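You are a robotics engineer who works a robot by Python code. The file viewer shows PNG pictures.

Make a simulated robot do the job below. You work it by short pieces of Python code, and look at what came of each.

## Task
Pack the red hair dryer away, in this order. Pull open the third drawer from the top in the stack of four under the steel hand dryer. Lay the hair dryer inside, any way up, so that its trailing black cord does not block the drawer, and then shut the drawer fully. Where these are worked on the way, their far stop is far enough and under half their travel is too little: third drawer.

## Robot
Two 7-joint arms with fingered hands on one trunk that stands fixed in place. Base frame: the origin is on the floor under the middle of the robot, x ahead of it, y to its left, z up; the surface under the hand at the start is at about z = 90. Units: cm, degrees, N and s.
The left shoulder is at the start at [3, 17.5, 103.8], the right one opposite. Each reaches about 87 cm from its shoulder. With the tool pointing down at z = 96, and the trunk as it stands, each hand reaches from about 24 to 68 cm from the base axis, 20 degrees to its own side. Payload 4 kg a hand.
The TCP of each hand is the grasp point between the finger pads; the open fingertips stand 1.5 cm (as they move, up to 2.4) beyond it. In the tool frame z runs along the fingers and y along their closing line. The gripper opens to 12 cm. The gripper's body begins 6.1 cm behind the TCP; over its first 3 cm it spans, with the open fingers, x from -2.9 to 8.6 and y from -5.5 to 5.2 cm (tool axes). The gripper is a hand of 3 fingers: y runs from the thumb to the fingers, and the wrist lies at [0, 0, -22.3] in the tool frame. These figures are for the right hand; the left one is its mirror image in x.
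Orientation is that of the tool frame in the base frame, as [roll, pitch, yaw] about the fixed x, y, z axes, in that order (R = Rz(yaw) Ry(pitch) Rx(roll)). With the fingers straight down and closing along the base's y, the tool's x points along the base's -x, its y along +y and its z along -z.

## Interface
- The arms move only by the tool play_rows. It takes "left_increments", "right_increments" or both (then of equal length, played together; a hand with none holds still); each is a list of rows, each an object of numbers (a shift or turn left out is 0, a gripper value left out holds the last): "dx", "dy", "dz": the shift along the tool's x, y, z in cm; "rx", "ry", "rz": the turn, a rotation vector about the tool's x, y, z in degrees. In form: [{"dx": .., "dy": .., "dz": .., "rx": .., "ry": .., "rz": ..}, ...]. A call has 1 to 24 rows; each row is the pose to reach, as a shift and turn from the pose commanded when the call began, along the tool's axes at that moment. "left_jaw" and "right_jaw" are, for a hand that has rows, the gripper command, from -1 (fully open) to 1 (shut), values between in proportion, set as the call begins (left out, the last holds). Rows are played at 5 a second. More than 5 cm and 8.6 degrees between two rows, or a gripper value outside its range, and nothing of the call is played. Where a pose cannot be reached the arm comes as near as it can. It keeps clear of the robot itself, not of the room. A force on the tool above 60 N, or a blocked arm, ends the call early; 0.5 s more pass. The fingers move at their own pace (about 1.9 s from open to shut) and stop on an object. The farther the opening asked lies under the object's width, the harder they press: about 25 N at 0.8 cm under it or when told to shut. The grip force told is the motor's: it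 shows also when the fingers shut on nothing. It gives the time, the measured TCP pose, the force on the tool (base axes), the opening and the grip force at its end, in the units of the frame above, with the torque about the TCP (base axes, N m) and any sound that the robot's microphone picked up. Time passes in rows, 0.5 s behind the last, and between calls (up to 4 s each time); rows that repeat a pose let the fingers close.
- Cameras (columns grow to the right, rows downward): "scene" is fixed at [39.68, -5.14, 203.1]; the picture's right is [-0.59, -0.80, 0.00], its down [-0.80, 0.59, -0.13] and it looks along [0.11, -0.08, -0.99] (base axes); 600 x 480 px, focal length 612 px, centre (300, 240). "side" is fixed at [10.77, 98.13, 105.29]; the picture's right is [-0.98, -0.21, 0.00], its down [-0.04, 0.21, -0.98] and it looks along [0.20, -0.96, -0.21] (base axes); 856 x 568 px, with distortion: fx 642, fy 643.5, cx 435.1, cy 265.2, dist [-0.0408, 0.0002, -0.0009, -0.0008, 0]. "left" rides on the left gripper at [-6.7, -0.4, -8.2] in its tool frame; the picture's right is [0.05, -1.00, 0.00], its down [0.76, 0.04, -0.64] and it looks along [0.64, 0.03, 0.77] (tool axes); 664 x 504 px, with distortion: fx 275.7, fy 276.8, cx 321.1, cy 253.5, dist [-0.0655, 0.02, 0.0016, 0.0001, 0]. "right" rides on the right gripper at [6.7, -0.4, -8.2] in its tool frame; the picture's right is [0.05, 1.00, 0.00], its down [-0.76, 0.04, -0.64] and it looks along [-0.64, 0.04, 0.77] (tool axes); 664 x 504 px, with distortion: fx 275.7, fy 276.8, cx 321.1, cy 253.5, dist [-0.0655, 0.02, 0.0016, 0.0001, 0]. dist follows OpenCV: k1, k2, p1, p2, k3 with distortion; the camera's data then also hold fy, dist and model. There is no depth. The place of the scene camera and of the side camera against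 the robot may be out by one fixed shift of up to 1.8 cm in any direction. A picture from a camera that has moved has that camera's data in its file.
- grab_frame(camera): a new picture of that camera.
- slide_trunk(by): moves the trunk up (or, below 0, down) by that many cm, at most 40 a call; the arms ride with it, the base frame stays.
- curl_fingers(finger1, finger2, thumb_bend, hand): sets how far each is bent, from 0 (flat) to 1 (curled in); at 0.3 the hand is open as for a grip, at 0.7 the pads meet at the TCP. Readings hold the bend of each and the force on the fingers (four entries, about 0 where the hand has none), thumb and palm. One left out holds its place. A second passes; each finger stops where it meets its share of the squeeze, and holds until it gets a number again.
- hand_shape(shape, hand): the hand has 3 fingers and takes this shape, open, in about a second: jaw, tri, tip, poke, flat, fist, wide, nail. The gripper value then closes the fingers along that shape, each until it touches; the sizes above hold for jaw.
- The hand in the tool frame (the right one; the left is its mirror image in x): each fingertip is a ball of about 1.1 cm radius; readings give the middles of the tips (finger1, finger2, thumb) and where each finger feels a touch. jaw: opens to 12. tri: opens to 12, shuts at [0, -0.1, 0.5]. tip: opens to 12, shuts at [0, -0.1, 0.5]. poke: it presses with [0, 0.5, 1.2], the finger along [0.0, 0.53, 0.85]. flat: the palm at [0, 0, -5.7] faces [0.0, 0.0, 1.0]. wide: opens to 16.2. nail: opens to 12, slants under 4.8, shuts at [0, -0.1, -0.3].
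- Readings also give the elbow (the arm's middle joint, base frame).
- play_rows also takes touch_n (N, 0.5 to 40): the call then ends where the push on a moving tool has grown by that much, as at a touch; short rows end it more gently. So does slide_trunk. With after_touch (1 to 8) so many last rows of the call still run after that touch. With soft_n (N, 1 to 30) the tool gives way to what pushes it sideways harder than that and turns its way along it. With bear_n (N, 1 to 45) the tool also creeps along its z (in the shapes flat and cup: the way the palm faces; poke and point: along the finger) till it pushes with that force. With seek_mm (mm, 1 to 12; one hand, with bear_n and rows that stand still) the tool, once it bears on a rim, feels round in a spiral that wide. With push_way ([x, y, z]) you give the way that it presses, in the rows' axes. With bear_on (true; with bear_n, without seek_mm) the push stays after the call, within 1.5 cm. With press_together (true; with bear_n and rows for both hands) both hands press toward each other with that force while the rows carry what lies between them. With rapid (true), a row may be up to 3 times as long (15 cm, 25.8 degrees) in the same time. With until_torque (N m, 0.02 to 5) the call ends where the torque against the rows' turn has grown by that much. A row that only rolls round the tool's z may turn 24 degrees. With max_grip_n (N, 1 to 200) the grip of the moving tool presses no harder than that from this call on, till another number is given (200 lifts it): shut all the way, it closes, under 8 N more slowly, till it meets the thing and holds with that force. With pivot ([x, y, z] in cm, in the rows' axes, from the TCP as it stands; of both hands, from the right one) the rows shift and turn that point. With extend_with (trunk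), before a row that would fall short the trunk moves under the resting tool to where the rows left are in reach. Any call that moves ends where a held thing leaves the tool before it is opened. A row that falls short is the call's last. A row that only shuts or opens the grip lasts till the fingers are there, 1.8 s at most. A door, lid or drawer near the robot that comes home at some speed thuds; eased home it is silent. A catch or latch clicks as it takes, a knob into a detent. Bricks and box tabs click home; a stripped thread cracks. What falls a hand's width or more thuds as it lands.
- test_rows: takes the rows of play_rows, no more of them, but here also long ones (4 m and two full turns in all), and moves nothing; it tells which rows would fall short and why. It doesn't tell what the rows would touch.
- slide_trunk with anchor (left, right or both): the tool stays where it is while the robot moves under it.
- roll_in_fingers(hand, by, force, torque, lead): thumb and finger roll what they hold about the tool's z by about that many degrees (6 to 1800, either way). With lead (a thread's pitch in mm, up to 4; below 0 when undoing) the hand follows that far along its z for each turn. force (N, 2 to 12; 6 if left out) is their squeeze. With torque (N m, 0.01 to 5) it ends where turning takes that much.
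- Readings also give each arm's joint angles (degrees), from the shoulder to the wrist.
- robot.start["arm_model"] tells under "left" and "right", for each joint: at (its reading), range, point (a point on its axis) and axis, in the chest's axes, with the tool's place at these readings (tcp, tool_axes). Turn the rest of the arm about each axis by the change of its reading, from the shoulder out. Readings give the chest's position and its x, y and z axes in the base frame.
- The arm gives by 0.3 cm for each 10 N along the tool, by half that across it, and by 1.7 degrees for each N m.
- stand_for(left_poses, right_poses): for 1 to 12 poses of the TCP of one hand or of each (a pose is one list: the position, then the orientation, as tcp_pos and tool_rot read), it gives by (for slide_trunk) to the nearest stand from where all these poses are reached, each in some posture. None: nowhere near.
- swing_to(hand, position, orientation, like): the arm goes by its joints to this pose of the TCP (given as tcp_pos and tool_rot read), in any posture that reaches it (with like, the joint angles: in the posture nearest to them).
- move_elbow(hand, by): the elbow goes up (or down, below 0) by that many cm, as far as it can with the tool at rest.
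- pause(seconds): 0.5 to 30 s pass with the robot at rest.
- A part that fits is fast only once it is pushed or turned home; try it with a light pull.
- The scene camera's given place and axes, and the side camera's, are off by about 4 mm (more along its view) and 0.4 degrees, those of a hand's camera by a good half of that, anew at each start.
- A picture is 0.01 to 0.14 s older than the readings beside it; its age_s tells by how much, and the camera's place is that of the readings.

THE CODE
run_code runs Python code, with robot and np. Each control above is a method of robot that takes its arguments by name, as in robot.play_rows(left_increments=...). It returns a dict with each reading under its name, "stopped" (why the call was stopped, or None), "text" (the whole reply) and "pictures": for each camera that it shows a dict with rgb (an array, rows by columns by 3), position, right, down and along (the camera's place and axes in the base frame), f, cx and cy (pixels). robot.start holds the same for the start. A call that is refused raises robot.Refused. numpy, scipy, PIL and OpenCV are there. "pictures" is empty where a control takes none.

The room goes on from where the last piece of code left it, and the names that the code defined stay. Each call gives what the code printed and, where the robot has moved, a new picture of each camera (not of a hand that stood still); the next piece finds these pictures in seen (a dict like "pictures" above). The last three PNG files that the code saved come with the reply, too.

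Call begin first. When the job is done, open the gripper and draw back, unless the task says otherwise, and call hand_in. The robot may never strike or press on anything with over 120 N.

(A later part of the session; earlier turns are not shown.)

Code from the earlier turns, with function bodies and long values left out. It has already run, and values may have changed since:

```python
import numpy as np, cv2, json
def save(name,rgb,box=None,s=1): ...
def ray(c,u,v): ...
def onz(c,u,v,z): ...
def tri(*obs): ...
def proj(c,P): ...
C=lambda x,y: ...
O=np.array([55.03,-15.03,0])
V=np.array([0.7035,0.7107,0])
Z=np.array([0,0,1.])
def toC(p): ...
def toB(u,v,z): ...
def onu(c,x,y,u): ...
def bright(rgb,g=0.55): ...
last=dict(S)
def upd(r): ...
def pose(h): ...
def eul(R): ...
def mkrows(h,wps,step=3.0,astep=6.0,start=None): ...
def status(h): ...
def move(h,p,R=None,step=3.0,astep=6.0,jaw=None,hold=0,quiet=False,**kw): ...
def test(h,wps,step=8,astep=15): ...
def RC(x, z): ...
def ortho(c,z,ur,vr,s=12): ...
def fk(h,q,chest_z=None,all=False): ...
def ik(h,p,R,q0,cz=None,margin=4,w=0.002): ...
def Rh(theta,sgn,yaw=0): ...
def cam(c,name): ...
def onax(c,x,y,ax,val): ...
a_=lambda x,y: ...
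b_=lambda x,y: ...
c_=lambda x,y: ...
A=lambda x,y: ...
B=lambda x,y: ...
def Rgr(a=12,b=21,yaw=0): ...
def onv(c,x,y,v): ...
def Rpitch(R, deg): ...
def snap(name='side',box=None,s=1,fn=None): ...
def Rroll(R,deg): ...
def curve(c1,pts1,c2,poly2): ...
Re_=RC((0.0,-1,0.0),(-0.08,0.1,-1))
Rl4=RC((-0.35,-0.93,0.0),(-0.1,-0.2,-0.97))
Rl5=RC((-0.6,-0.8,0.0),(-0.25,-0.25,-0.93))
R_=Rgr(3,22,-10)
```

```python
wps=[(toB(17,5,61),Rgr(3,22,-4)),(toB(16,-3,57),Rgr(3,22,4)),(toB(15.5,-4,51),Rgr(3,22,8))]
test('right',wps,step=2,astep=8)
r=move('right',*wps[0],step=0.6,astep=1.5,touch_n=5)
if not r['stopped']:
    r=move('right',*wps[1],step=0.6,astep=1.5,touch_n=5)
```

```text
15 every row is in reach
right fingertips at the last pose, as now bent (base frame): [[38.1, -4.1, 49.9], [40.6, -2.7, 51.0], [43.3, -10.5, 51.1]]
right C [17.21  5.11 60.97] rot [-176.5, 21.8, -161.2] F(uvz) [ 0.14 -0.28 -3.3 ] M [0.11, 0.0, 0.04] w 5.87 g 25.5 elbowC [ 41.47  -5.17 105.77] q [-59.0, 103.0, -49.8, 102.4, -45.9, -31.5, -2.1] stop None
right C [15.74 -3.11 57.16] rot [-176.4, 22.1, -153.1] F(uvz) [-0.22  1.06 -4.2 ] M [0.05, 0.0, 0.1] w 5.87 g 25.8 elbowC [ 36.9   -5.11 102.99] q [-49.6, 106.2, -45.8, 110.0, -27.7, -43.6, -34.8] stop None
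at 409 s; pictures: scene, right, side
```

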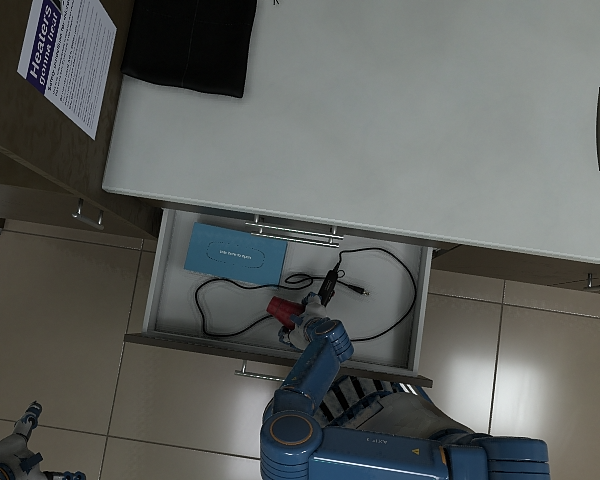

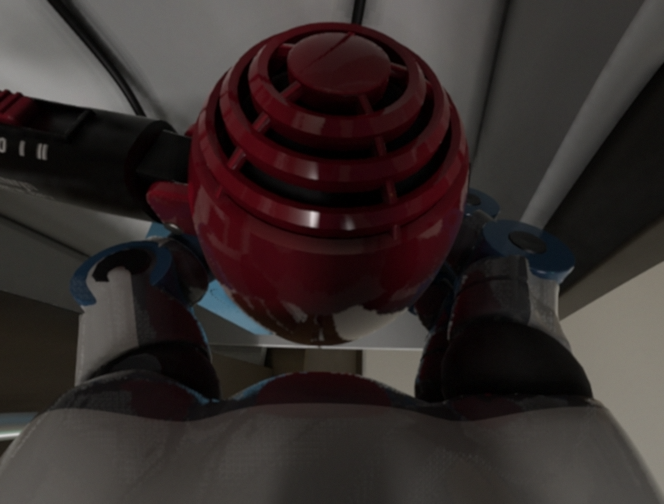

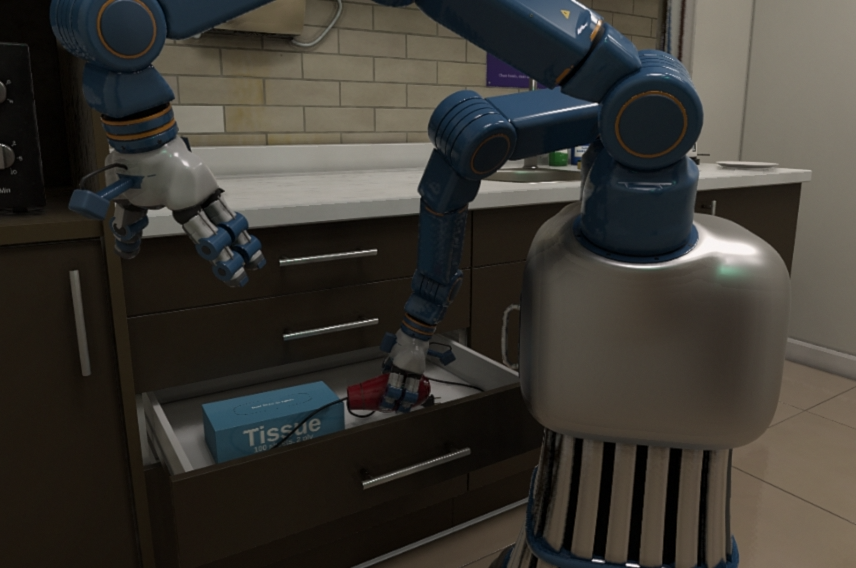

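```python
R_=Rgr(3,22,7)
r=move('right',toB(15,-4.5,53.5),R_,step=0.5,astep=1.5,touch_n=4)
r=move('right',toB(15,-4.5,49.6),R_,step=0.25,astep=1.5,touch_n=3)
r=upd(robot.pause(seconds=1)); status('right'); print(last.get('right_mean force'),last['right_finger forces'])
```

```text
right C [14.89 -4.51 53.47] rot [-176.2, 22.2, -149.8] F(uvz) [ 0.49  0.92 -2.8 ] M [0.07, -0.06, 0.09] w 5.88 g 24.5 elbowC [ 32.09  -5.27 101.3 ] q [-39.9, 106.6, -42.1, 105.1, -24.2, -42.7, -49.1] stop None
right C [15.17 -4.59 50.33] rot [-176.6, 21.4, -149.7] F(uvz) [-0.07 -0.35 -2.2 ] M [-0.04, -0.05, 0.07] w 5.88 g 24.6 elbowC [29.29 -6.2  99.46] q [-33.3, 108.0, -38.2, 98.6, -21.5, -38.5, -56.9] stop stopped in row 15 (right hand): the force on the tool changed by as much as was asked; the commanded pose now lies on the row's line, as far along as the tool got
right C [15.16 -4.58 50.33] rot [-176.6, 21.4, -149.7] F(uvz) [ 0.99 -0.56 -2.8 ] M [-0.07, -0.07, 0.08] w 5.88 g 24.9 elbowC [29.29 -6.2  99.46] q [-33.3, 108.0, -38.2, 98.6, -21.6, -38.6, -56.9] stop None
[0.56, 0.25, -2.48] [12.4, 12.2, 0.0, 0.0, 24.3, 0.1]
at 415 s; pictures: scene, right, side
```

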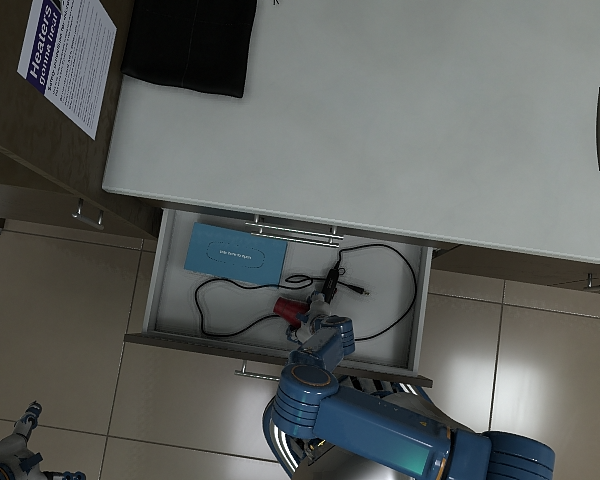

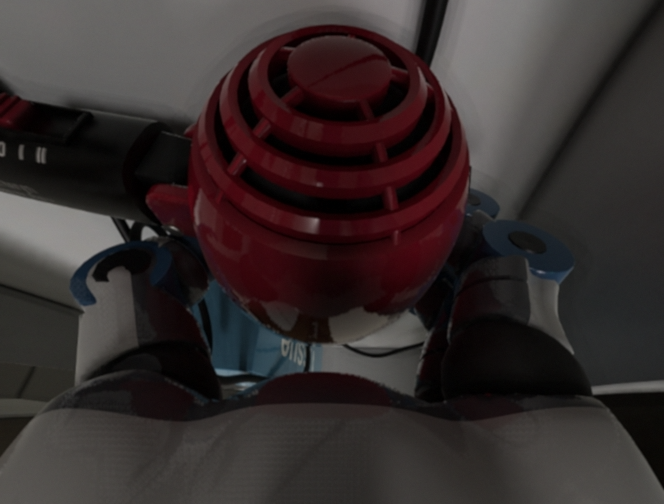

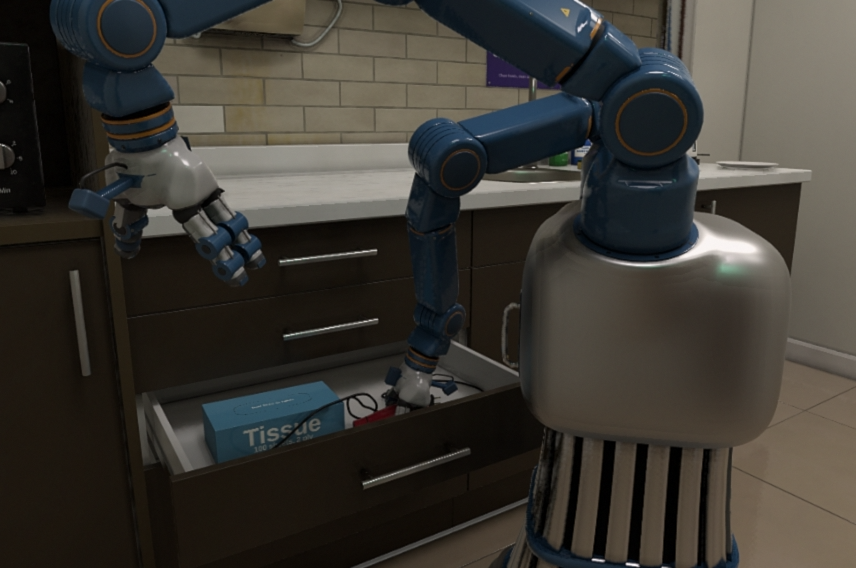

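```python
for i in range(6):
    p,R=pose('right'); d=R.T@np.array([0,0,-0.2])
    row=dict(dx=float(d[0]),dy=float(d[1]),dz=float(d[2]))
    r=upd(robot.play_rows(right_increments=[row]*4))
    f=last.get('right_mean force'); print(toC(pose('right')[0]),f,last['right_moment'])
    if f[2]>-0.6: break
```

```text
[15.19 -4.57 50.29] [0.84, -1.15, 2.22] [-0.12, -0.08, 0.11]
at 416 s; pictures: scene, side
```

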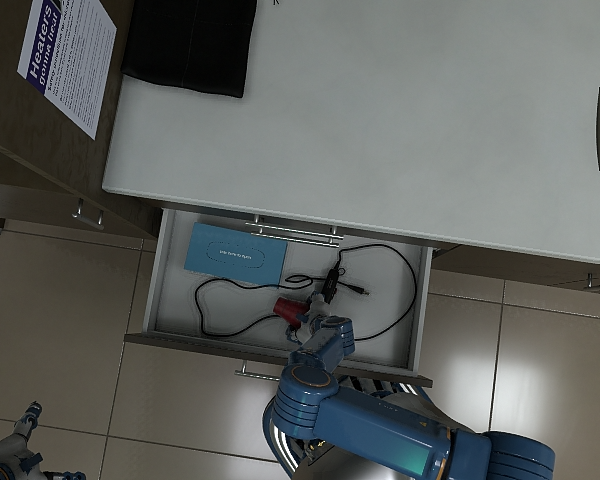

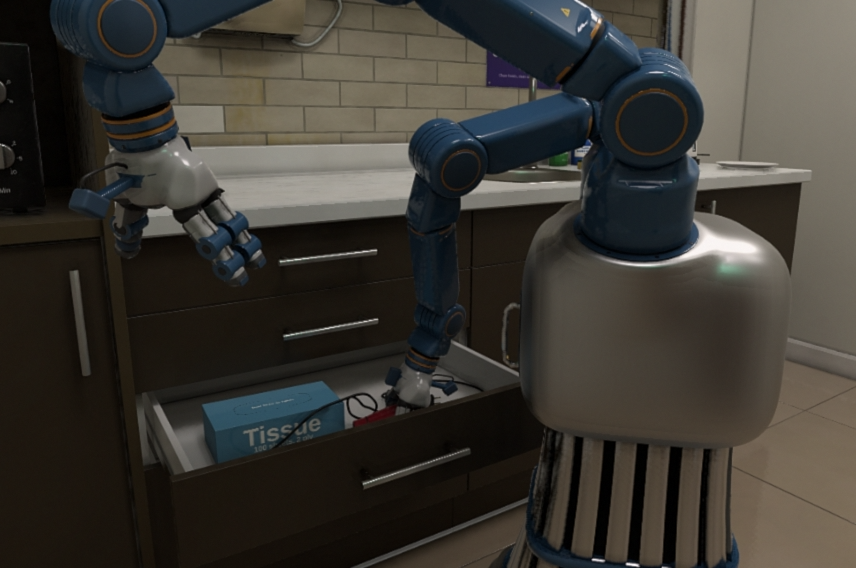

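```python
r=upd(robot.play_rows(right_increments=[{}]*6,right_jaw=-0.55)); status('right'); print(last['right_finger forces'])
snap('right',None,1,'a.png')
p,R=pose('right')
r=move('right',p-R[:,2]*5+Z*1,R,step=0.6,touch_n=4)
if not r['stopped']:
    r=move('right',toB(15,-8,68),R,step=1.2,touch_n=4)
```

```text
right C [15.16 -4.53 50.28] rot [-176.3, 21.4, -149.4] F(uvz) [0.07 0.07 0.2 ] M [-0.06, -0.01, 0.02] w 9.45 g 0.0 elbowC [28.87 -6.27 99.47] q [-33.4, 108.1, -38.3, 98.4, -21.4, -38.4, -57.0] stop None
[0.0, 0.1, 0.0, 0.0, 0.4, 0.0]
right C [15.94 -6.04 55.69] rot [-176.5, 21.8, -149.8] F(uvz) [-0.57  0.42  0.3 ] M [0.01, 0.0, 0.03] w 9.44 g 0.0 elbowC [ 30.09  -5.54 104.07] q [-37.5, 101.0, -38.5, 111.6, -21.5, -43.8, -58.3] stop None
right C [15.17 -8.22 68.02] rot [-176.4, 21.5, -149.5] F(uvz) [ 0.35 -0.21  0.1 ] M [-0.02, 0.0, 0.04] w 9.44 g 0.0 elbowC [ 29.9   -6.76 116.23] q [-42.9, 81.5, -44.3, 130.8, -32.3, -44.6, -58.6] stop None
at 428 s; pictures: scene, right, side, a.png
```

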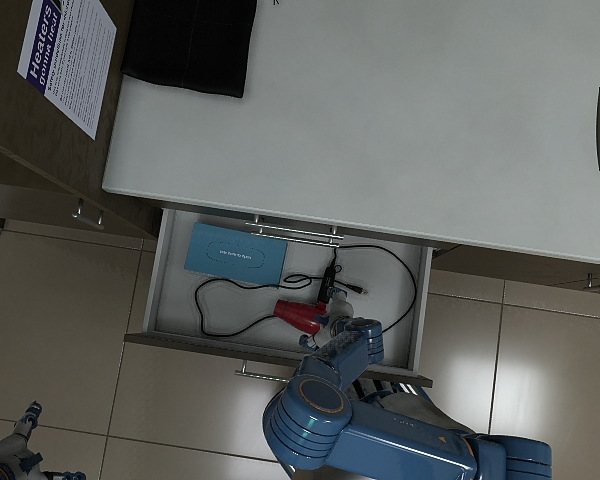

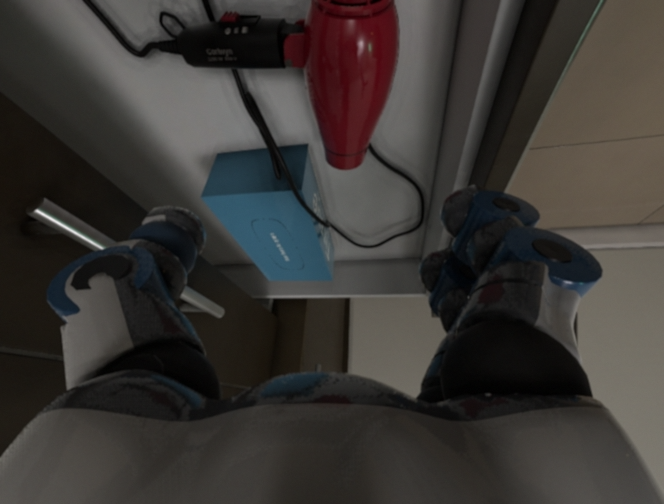

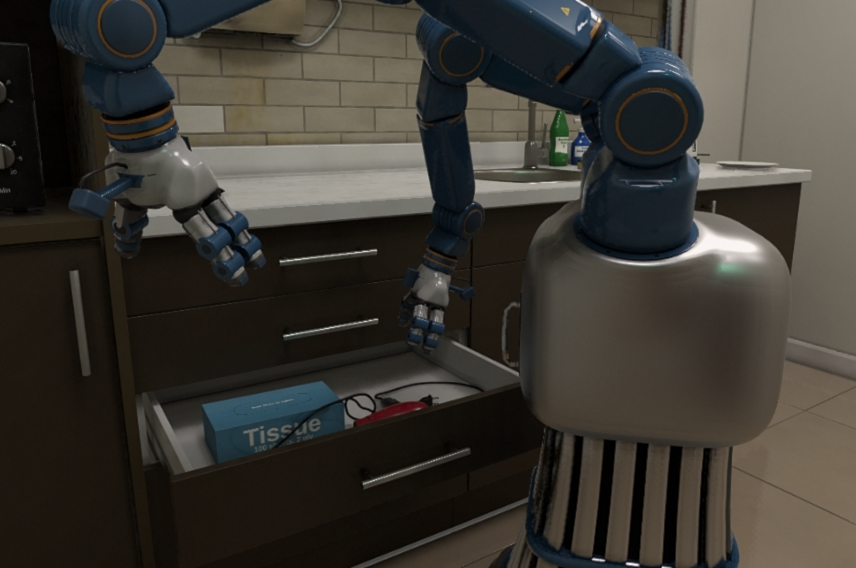

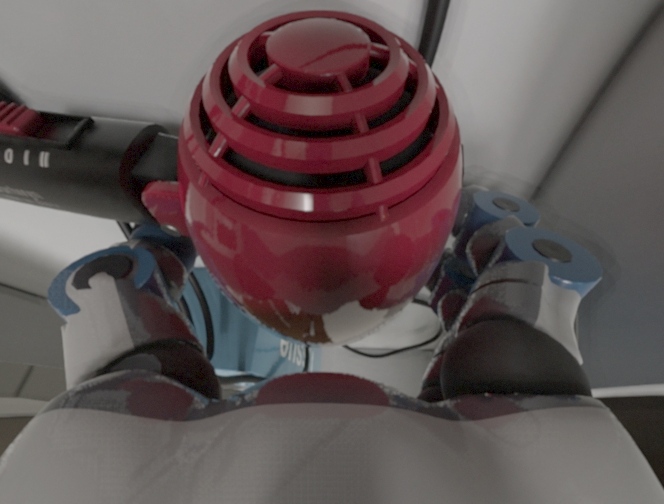

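```python
PF=seen
Rpk=RC((0.3,-0.95,0),(-0.15,0.1,-1))
test('right',[(toB(10,-14,84),Rpk),(toB(4,-30,108),Rpk)],step=4,astep=8)
r=move('right',toB(10,-14,84),Rpk,step=1.5,astep=3,touch_n=8)
snap('right',None,1.6,'a.png')
PG={'right':snap('right')}
r=move('right',toB(4,-36,110),Rpk,step=2,astep=3)
```

```text
13 every row is in reach
right fingertips at the last pose, as now bent (base frame): [[27.6, -29.4, 106.7], [30.3, -27.9, 107.1], [34.3, -38.8, 108.3]]
right C [  9.84 -13.96  83.98] rot [-173.7, 7.5, -151.0] F(uvz) [-0.28 -0.28  0.8 ] M [0.02, 0.02, 0.02] w 9.44 g 0.2 elbowC [ 17.5  -29.49 133.44] q [-12.7, 28.8, -14.2, 134.7, -64.7, 16.7, -57.1] stop None
right C [  4.17 -36.03 110.01] rot [-173.2, 8.1, -151.4] F(uvz) [0.07 0.64 0.1 ] M [0.0, 0.02, -0.02] w 9.44 g 0.1 elbowC [ 34.12 -53.45 136.67] q [4.0, -22.8, -14.8, 121.6, -25.4, 64.9, -130.8] stop None
at 439 s; pictures: scene, right, side, a.png
```

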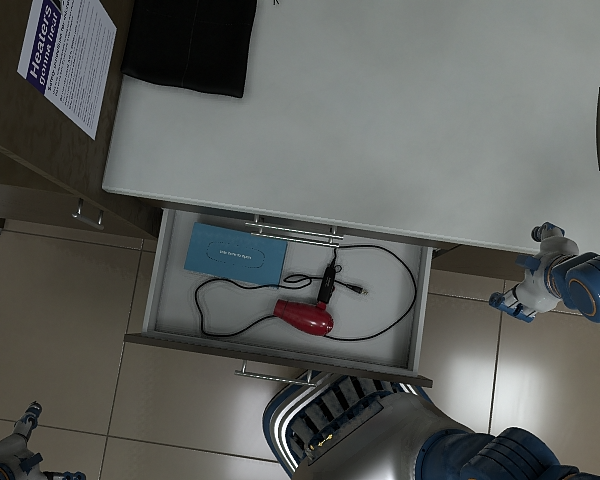

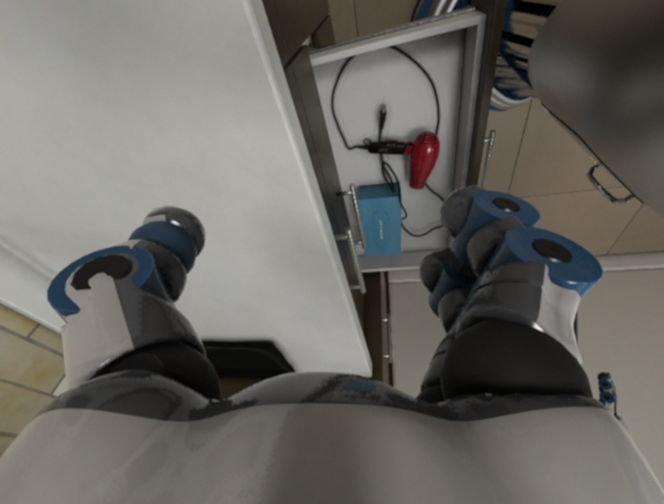

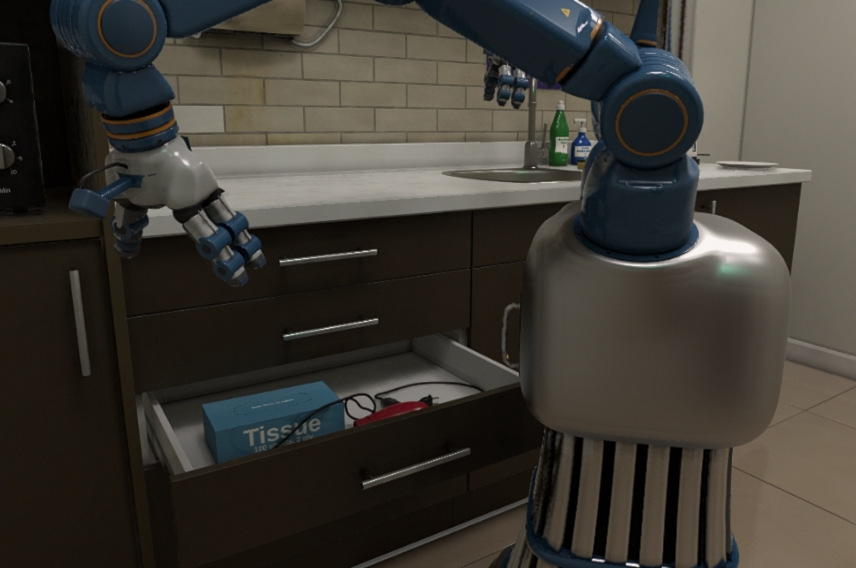

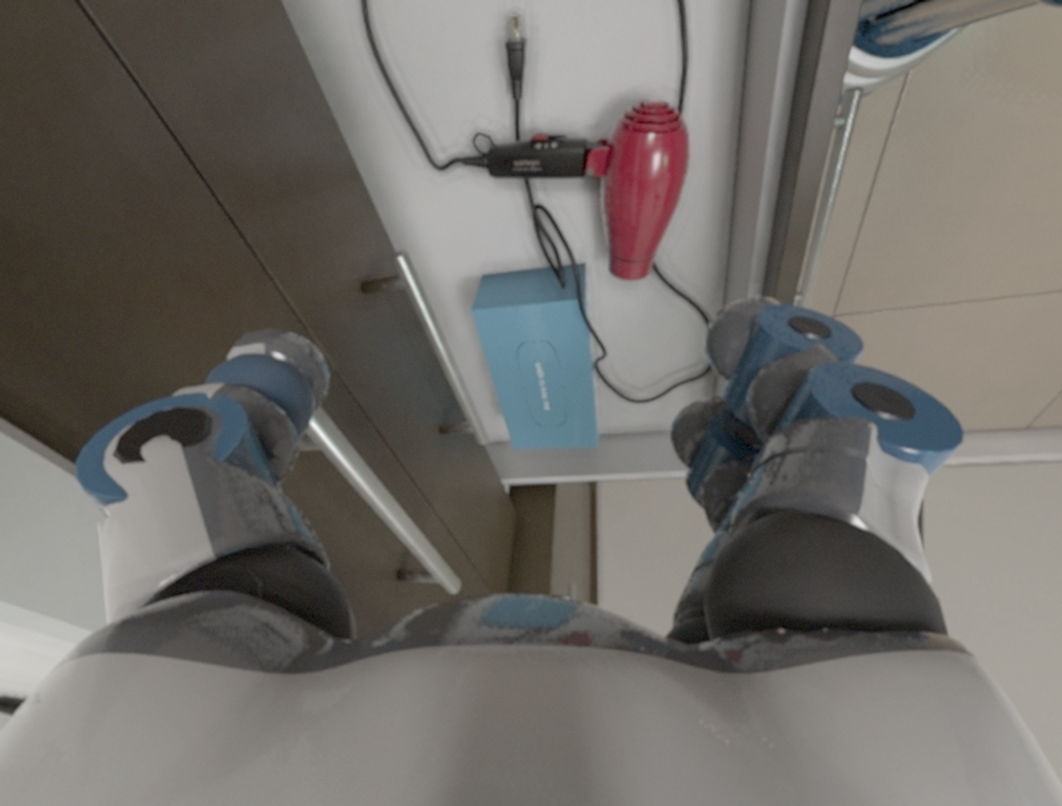

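```python
PH=seen
save('a.png',bright(PH['side']['rgb']),(240,340,530,470),4.5)
save('b.png',bright(PH['scene']['rgb']),(170,210,440,380),4.8)
sdh=cam(PH['side'],'side'); sch=cam(PH['scene'],'scene')
print('big loop'); curve(sdh,[(400,387),(420,383),(440,382),(460,384),(478,389)],sch,[(335,247),(360,247),(385,251),(402,262),(413,278),(416,292),(412,306),(398,323)])
print('strand at the box'); curve(sdh,[(300,425),(315,411),(330,403),(345,399),(360,394),(372,398)],sch,[(215,279),(232,282),(248,287),(265,286),(285,286),(300,288),(312,280)]);
```

```text
big loop
(400, 387) [ -4.1  -16.77  48.3 ] [0.04, 0.04]
(420, 383) [ -4.01 -21.79  48.11] [0.04, 0.04]
(440, 382) [ -2.43 -26.11  47.91] [0.03, 0.03]
(460, 384) [  0.59 -29.53  47.7 ] [0.01, 0.01]
(478, 389) [  4.57 -31.57  47.44] [0.01, 0.01]
strand at the box
(300, 425) [ 9.86 11.79 52.76] [0.02, 0.02]
(315, 411) [10.12  8.95 54.8 ] [0.0, 0.0]
(330, 403) [ 9.5   5.77 55.3 ] [0.01, 0.01]
(345, 399) [ 8.99  2.54 55.11] [0.01, 0.01]
(360, 394) [ 8.73 -0.69 55.22] [0.02, 0.02]
(372, 398) [ 7.83 -3.62 53.37] [0.0, 0.0]
at 439 s; pictures: a.png, b.png
```

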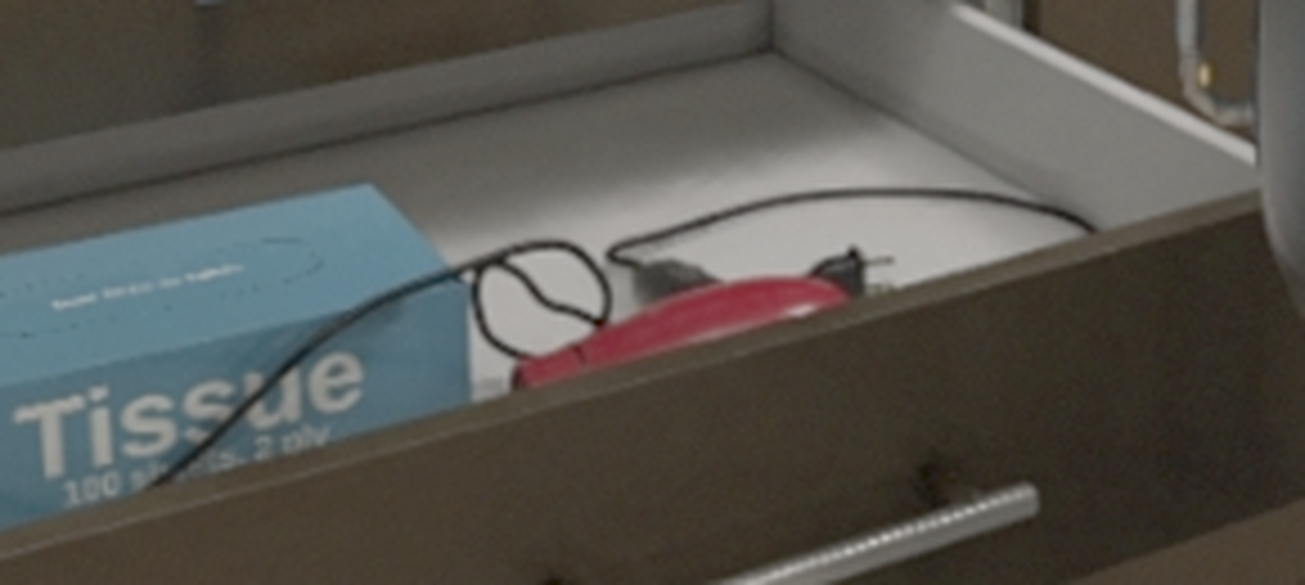

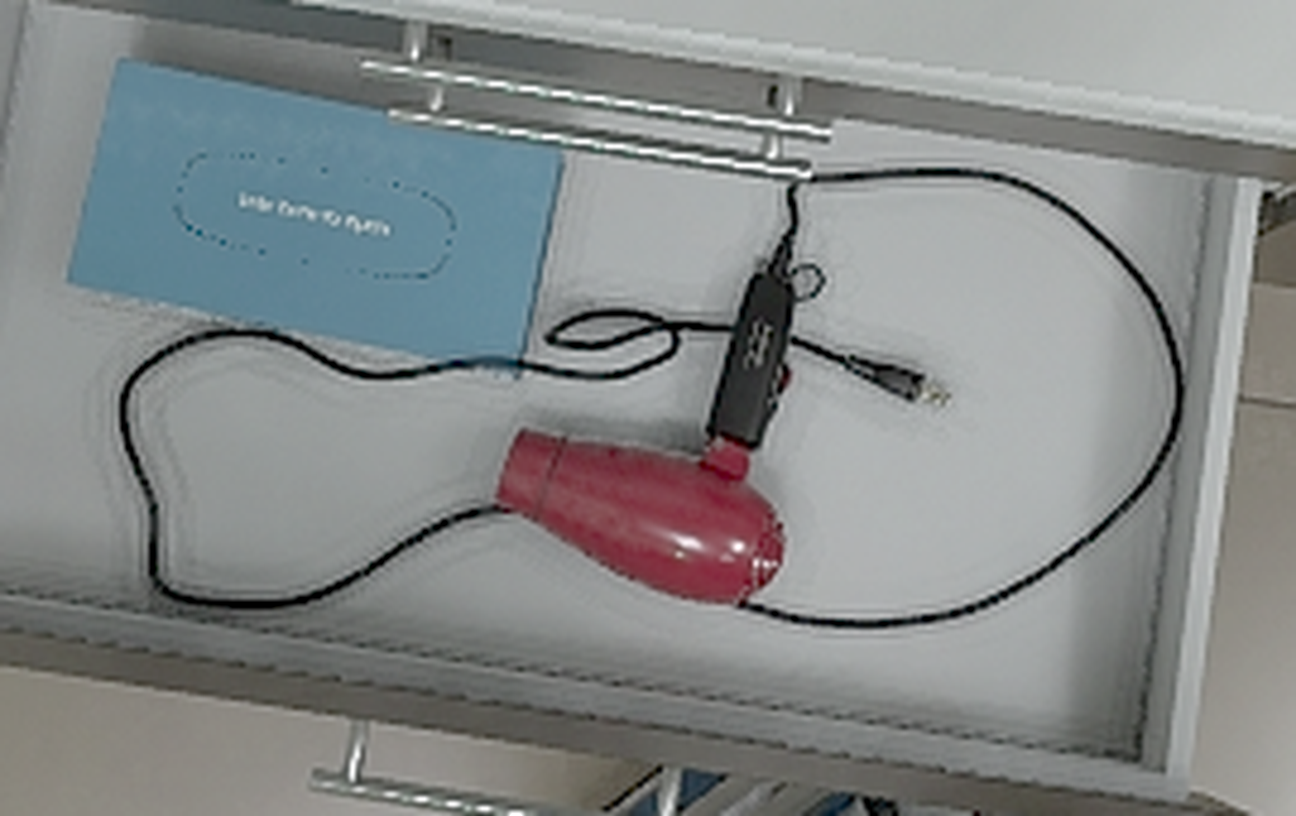

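```python
Rn=RC((0,-1,0),(-0.18,0,-1))
test('left',[(toB(16,6,76),Rn),(toB(5.5,-1.5,61),Rn),(toB(5.5,-1.5,55),Rn)],step=4,astep=10)
r=move('left',toB(16,6,76),Rn,step=2.5,astep=4,jaw=0.95)
r=move('left',toB(5.5,-1.5,60),Rn,step=1.2,astep=4,touch_n=5)
```

```text
18 every row is in reach
left fingertips at the last pose, as now bent (base frame): [[46.3, -6.3, 53.2], [44.1, -8.3, 53.2], [55.2, -17.1, 56.0]]
left C [16.25  6.15 76.33] rot [-169.9, -0.1, -134.6] F(uvz) [ 0.71  0.   -0.2 ] M [-0.01, 0.01, 0.02] w 0.68 g 0.0 elbowC [ 31.38  -8.18 123.57] q [-45.8, 67.7, -41.9, 104.3, -118.8, -27.1, -76.8] stop None
left C [ 5.39 -1.55 59.85] rot [-169.9, -0.2, -134.6] F(uvz) [-0.22  0.92 -0.2 ] M [0.01, 0.01, -0.01] w 0.41 g 0.1 elbowC [ 26.39 -13.09 104.86] q [-45.6, 102.0, -41.0, 66.3, -117.8, -30.4, -52.6] stop None
at 452 s; pictures: scene, left, side
```

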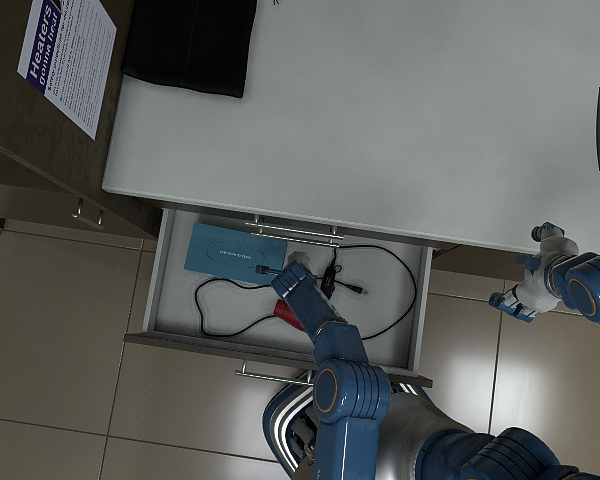

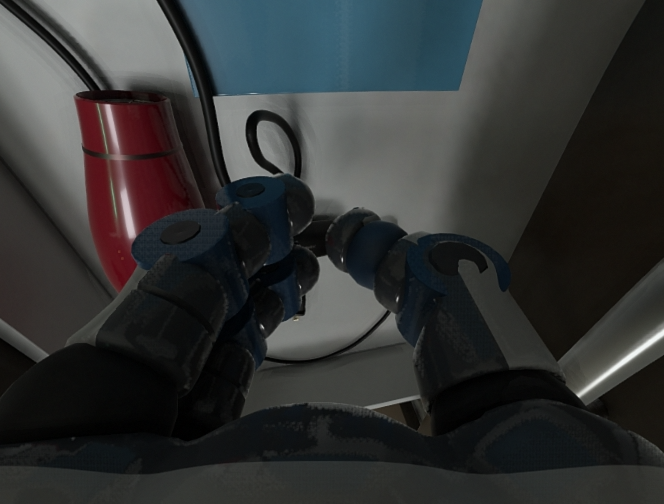

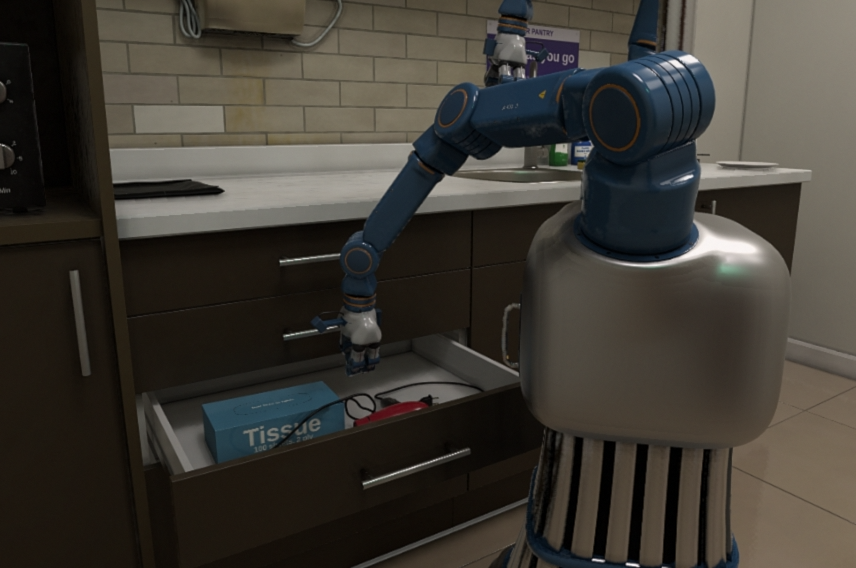

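```python
r=move('left',toB(5.5,-1.2,55.6),Rn,step=0.5,touch_n=3)
if not r['stopped']:
    r=move('left',toB(8.8,-1.2,55.2),Rn,step=0.35,touch_n=3)
snap('side',(240,340,530,470),4,'a.png'); snap('left',None,1,'b.png')
r=move('left',toB(8.3,-1.2,61),Rn,step=0.7,touch_n=4)
r=move('left',toB(12,0,68),Rn,step=1.5,touch_n=4)
snap('side',(240,340,530,470),4,'c.png');
```

```text
left C [ 5.43 -1.21 55.5 ] rot [-169.7, 0.3, -135.0] F(uvz) [-0.14 -0.   -0.2 ] M [0.02, 0.05, 0.02] w 0.41 g 0.1 elbowC [ 26.91 -12.23 100.49] q [-42.3, 108.9, -42.1, 58.0, -117.9, -29.7, -50.4] stop None
left C [ 8.58 -1.22 55.18] rot [-169.7, 0.3, -135.0] F(uvz) [-0.28 -0.    0.4 ] M [-0.01, 0.0, 0.03] w 0.41 g 0.1 elbowC [ 26.43 -11.24 102.82] q [-41.1, 104.0, -35.4, 68.8, -114.4, -22.2, -61.7] stop None
left C [ 8.66 -1.41 61.11] rot [-169.5, 0.0, -134.5] F(uvz) [0.7  0.71 0.5 ] M [0.0, -0.03, -0.03] w 0.41 g 0.0 elbowC [ 26.68 -11.8  108.33] q [-44.8, 94.8, -35.1, 78.8, -114.4, -23.1, -63.6] stop None
left C [11.75  0.31 67.94] rot [-170.0, -0.1, -134.5] F(uvz) [-0.21  0.35  0.  ] M [0.02, -0.03, 0.0] w 0.41 g 0.0 elbowC [ 27.75 -10.76 115.81] q [-46.2, 81.7, -35.2, 93.3, -114.7, -22.5, -70.2] stop None
at 464 s; pictures: scene, left, side, a.png, b.png, c.png
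```

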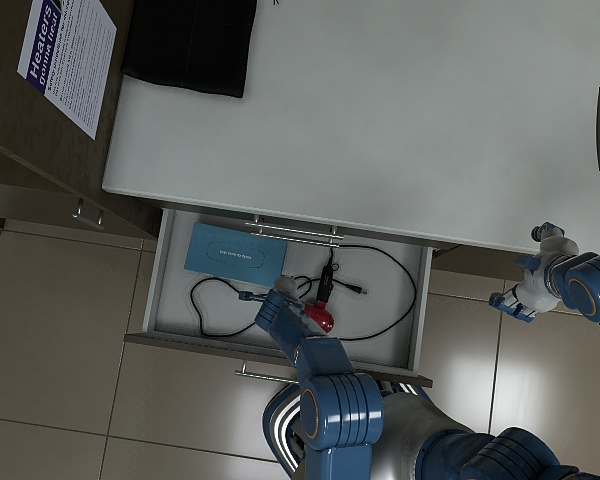

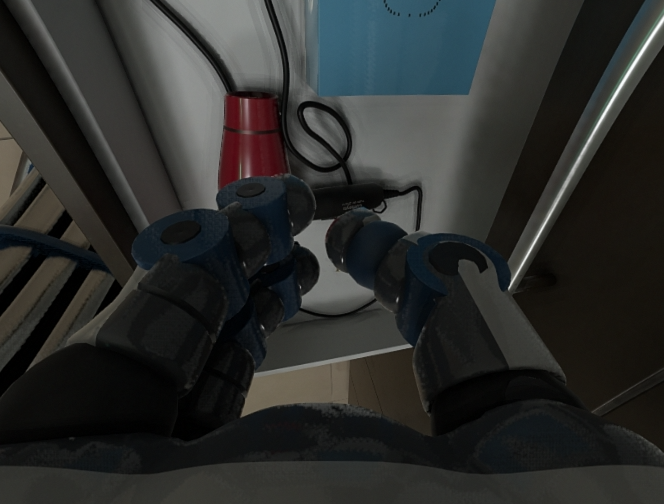

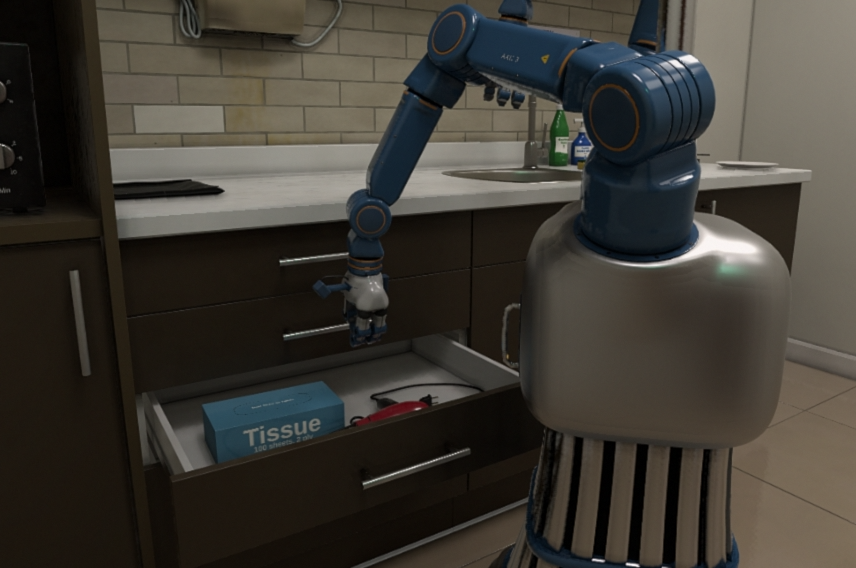

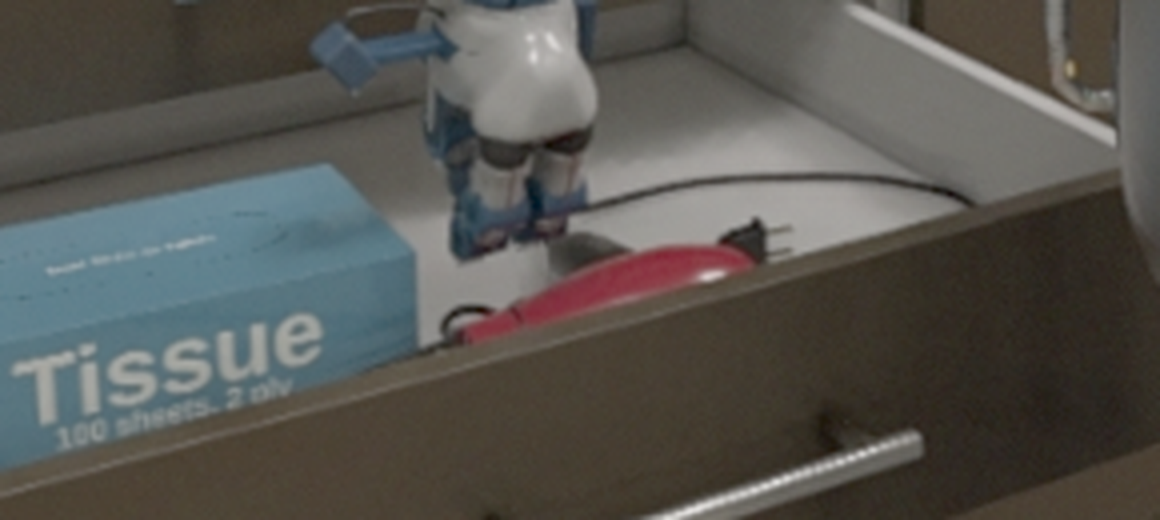

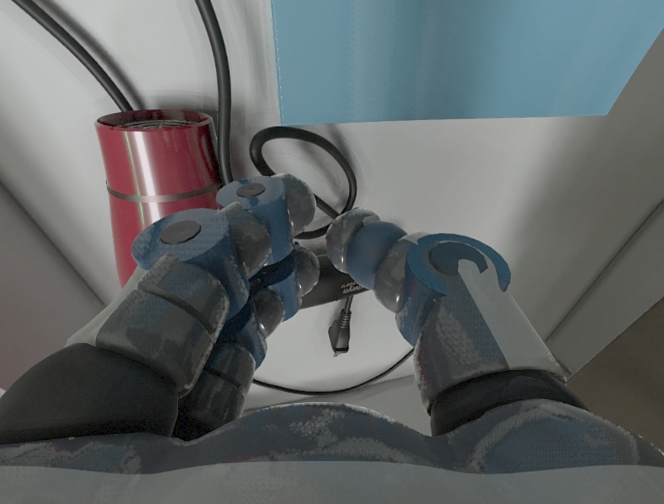

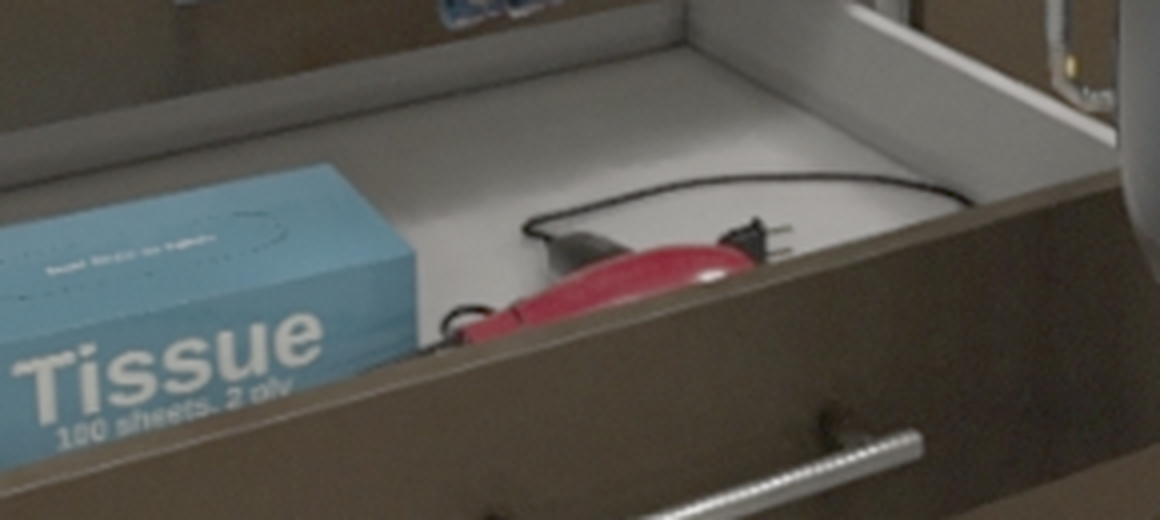

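```python
Rk=Rh(31,1)
bar=toB(30.6,2.8,50.85)
wps=[(toB(26,12,76),RC((0,-1,0),(-0.3,0,-1))),(toB(33,12,72),Rh(50,1)),(toB(36,6,60),Rh(35,1)),(bar-4.5*Rk[:,2],Rk)]
print(toC(O+Rk[:,0]),toC(O+Rn[:,0]))
test('left',wps,step=6,astep=14)
q=last['left_joint angles']
for sg in (1,-1):
  q=last['left_joint angles']
  for p,th in [((26,12,76),70),((33,12,72),50),((36,6,60),35),((34.5,2.8,53),31),((30.5,2.8,50.6),31),((15,2.8,50.6),31),((-1.5,2.8,50.6),31)]:
    q,e=ik('left',toB(*p),Rh(th,sg),q,cz=106 if p[0]>10 else 103); print(sg,p,round(e,1),q.round(0))
```

```text
[0. 1. 0.] [-0. -1.  0.]
22 left hand would fall short: row 11, 12, 13, 14, 15, 16, 17 (row 11: joint 5, 7 at its end (1 is at the shoulder); short by 0.3 cm and 5.0 degrees; another posture of the arm reaches the last pose; with extend_with the robot looks for a place from which the rows are in reach)
left fingertips at the last pose, as now bent (base frame): [[32.1, 9.4, 53.7], [34.3, 11.5, 53.7], [32.1, 11.5, 51.7]]
1 (26, 12, 76) 0.0 [ -4.  47. -10. 121. -49.  -3.   1.]
1 (33, 12, 72) 0.0 [ 14.  53. -16. 131. -52. -40. -19.]
1 (36, 6, 60) 0.0 [ 32.  82. -15. 119. -59. -65. -35.]
1 (34.5, 2.8, 53) 0.0 [ 36.  97. -13. 104. -61. -67. -35.]
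1 (30.5, 2.8, 50.6) 0.0 [ 33. 101. -10.  97. -58. -63. -33.]
1 (15, 2.8, 50.6) 0.0 [ 20. 106.   3.  81. -47. -48. -29.]
1 (-1.5, 2.8, 50.6) 0.0 [  4. 114.  13.  50. -47. -27. -16.]
-1 (26, 12, 76) 0.0 [ -39.   65.  -53.  121.  -78.  -38. -132.]
-1 (33, 12, 72) 0.0 [ -23.   77.  -55.  131.  -53.  -76. -168.]
-1 (36, 6, 60) 0.8 [ -17.  114.  -51.  119.  -26. -108. -168.]
-1 (34.5, 2.8, 53) 5.2 [ -13.  114.  -44.  108.  -28.  -98. -168.]
-1 (30.5, 2.8, 50.6) 4.9 [ -13.  114.  -41.  101.  -27.  -90. -168.]
-1 (15, 2.8, 50.6) 1.3 [ -19.  114.  -33.   82.  -21.  -70. -168.]
-1 (-1.5, 2.8, 50.6) 0.4 [ -16.  114.  -20.   51.  -30.  -39. -168.]
at 464 s; pictures: scene, side
```

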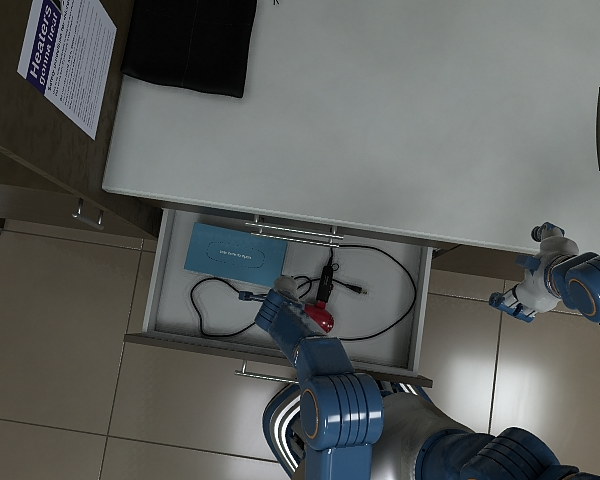

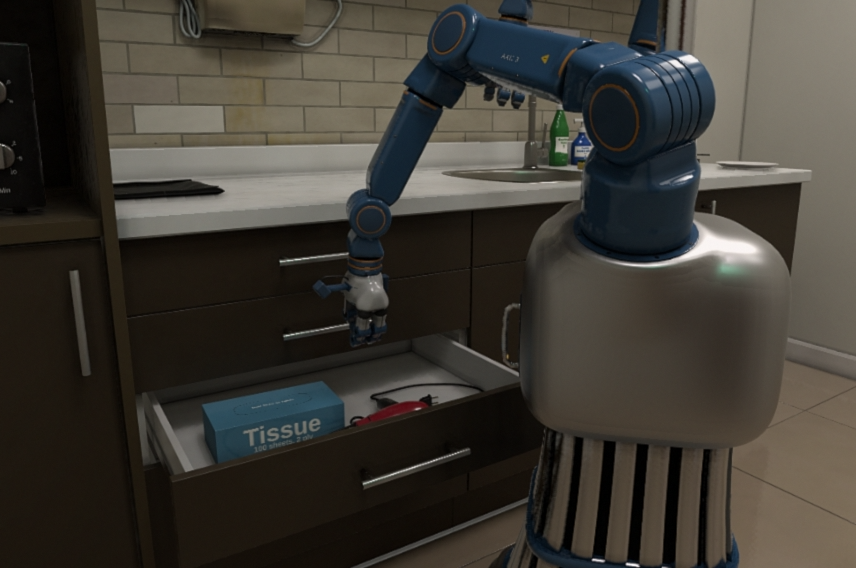

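```python
wps=[(toB(26,14,82),RC((-0.7,-0.7,0),(-0.2,0,-1))),(toB(29,17,84),RC((-0.7,0.7,0),(-0.35,0,-1))),(toB(32,14,78),Rh(58,1)),(toB(36,8,64),Rh(38,1)),(bar-5*Rk[:,2]+V*1,Rk)]
r=test('left',wps,step=7,astep=16)
if 'every row' in r['text']:
    for p,R in wps[:4]:
        r=move('left',p,R,step=2,astep=5,jaw=0.5)
        if r['stopped']: break
```

```text
18 every row is in reach
left fingertips at the last pose, as now bent (base frame): [[32.6, 10.4, 53.9], [34.7, 12.5, 53.9], [32.5, 12.6, 52.0]]
left C [26.24 13.73 81.69] rot [-171.9, -8.3, -90.9] F(uvz) [-0.21 -0.07 -0.3 ] M [-0.03, 0.01, 0.03] w 3.05 g 0.0 elbowC [ 35.77  -4.15 128.14] q [-41.7, 56.0, -54.1, 116.2, -114.0, -32.8, -54.9] stop None
left C [28.89 17.2  84.21] rot [166.0, -12.8, 3.7] F(uvz) [0.35 0.36 0.1 ] M [-0.01, 0.01, -0.04] w 3.05 g 0.0 elbowC [ 36.25  -3.84 127.96] q [-41.3, 56.5, -65.1, 118.8, -99.8, -43.8, 18.7] stop None
left C [32.02 14.17 78.07] rot [148.0, 0.1, 45.3] F(uvz) [-0.07 -1.06  0.4 ] M [-0.01, -0.01, 0.01] w 3.05 g 0.0 elbowC [ 37.54   3.25 125.08] q [-26.2, 57.7, -53.7, 130.8, -67.6, -51.1, 20.5] stop None
left C [35.76  8.02 63.73] rot [128.1, -0.2, 45.3] F(uvz) [-0.63 -0.64  0.3 ] M [0.0, 0.03, 0.02] w 3.07 g 0.2 elbowC [ 38.48  11.97 104.47] q [2.0, 86.6, -38.2, 124.2, -48.8, -86.0, -12.8] stop None
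at 476 s; pictures: scene, left, side
```

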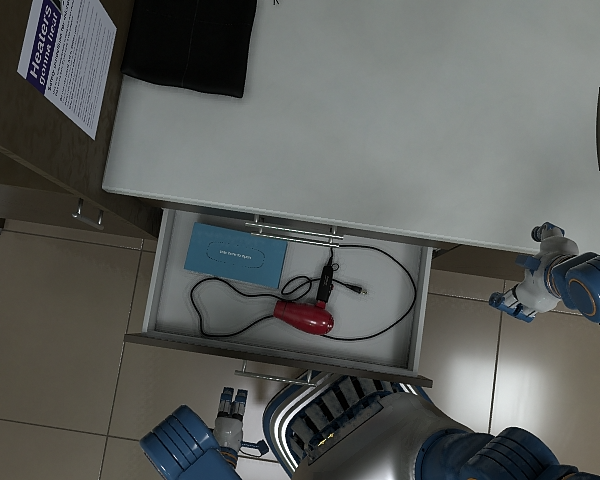

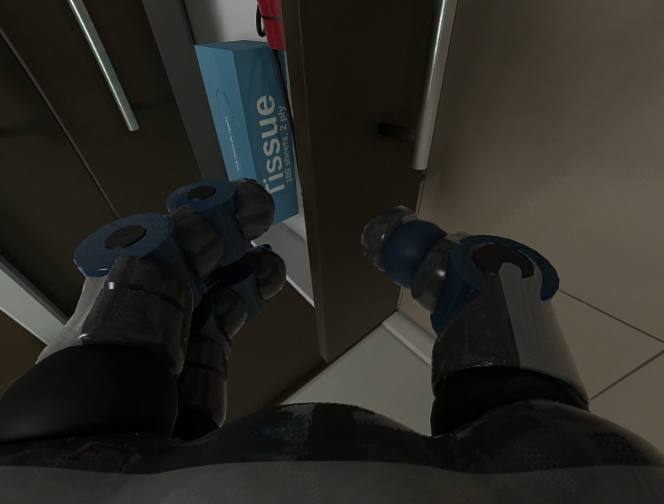

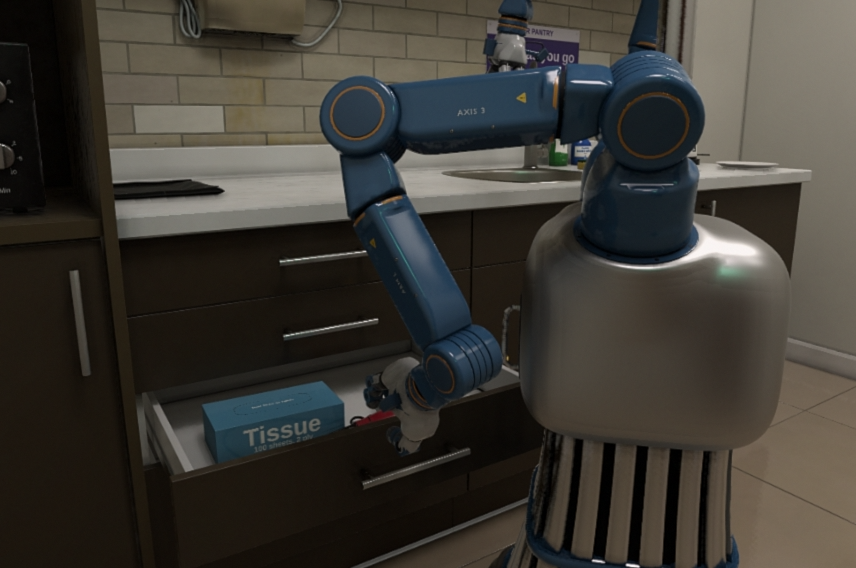

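```python
PI=seen
r=move('left',bar-4.5*Rk[:,2]+V*0.5,Rk,step=1.0,astep=3,hold=2,touch_n=6)
g=snap('left')
print(proj(g,[toB(30.6,10,50.85),toB(30.6,0,50.85)]))
```

```text
left C [34.59  3.27 53.19] rot [120.5, 0.1, 45.2] F(uvz) [ 0.35 -0.07 -0.3 ] M [0.0, 0.02, 0.04] w 3.07 g 0.1 elbowC [40.73  9.9  92.18] q [11.5, 106.6, -31.2, 103.0, -44.3, -89.4, -17.2] stop None
[[327.79 283.96]
 [318.76 127.09]]
at 481 s; pictures: scene, left, side
```

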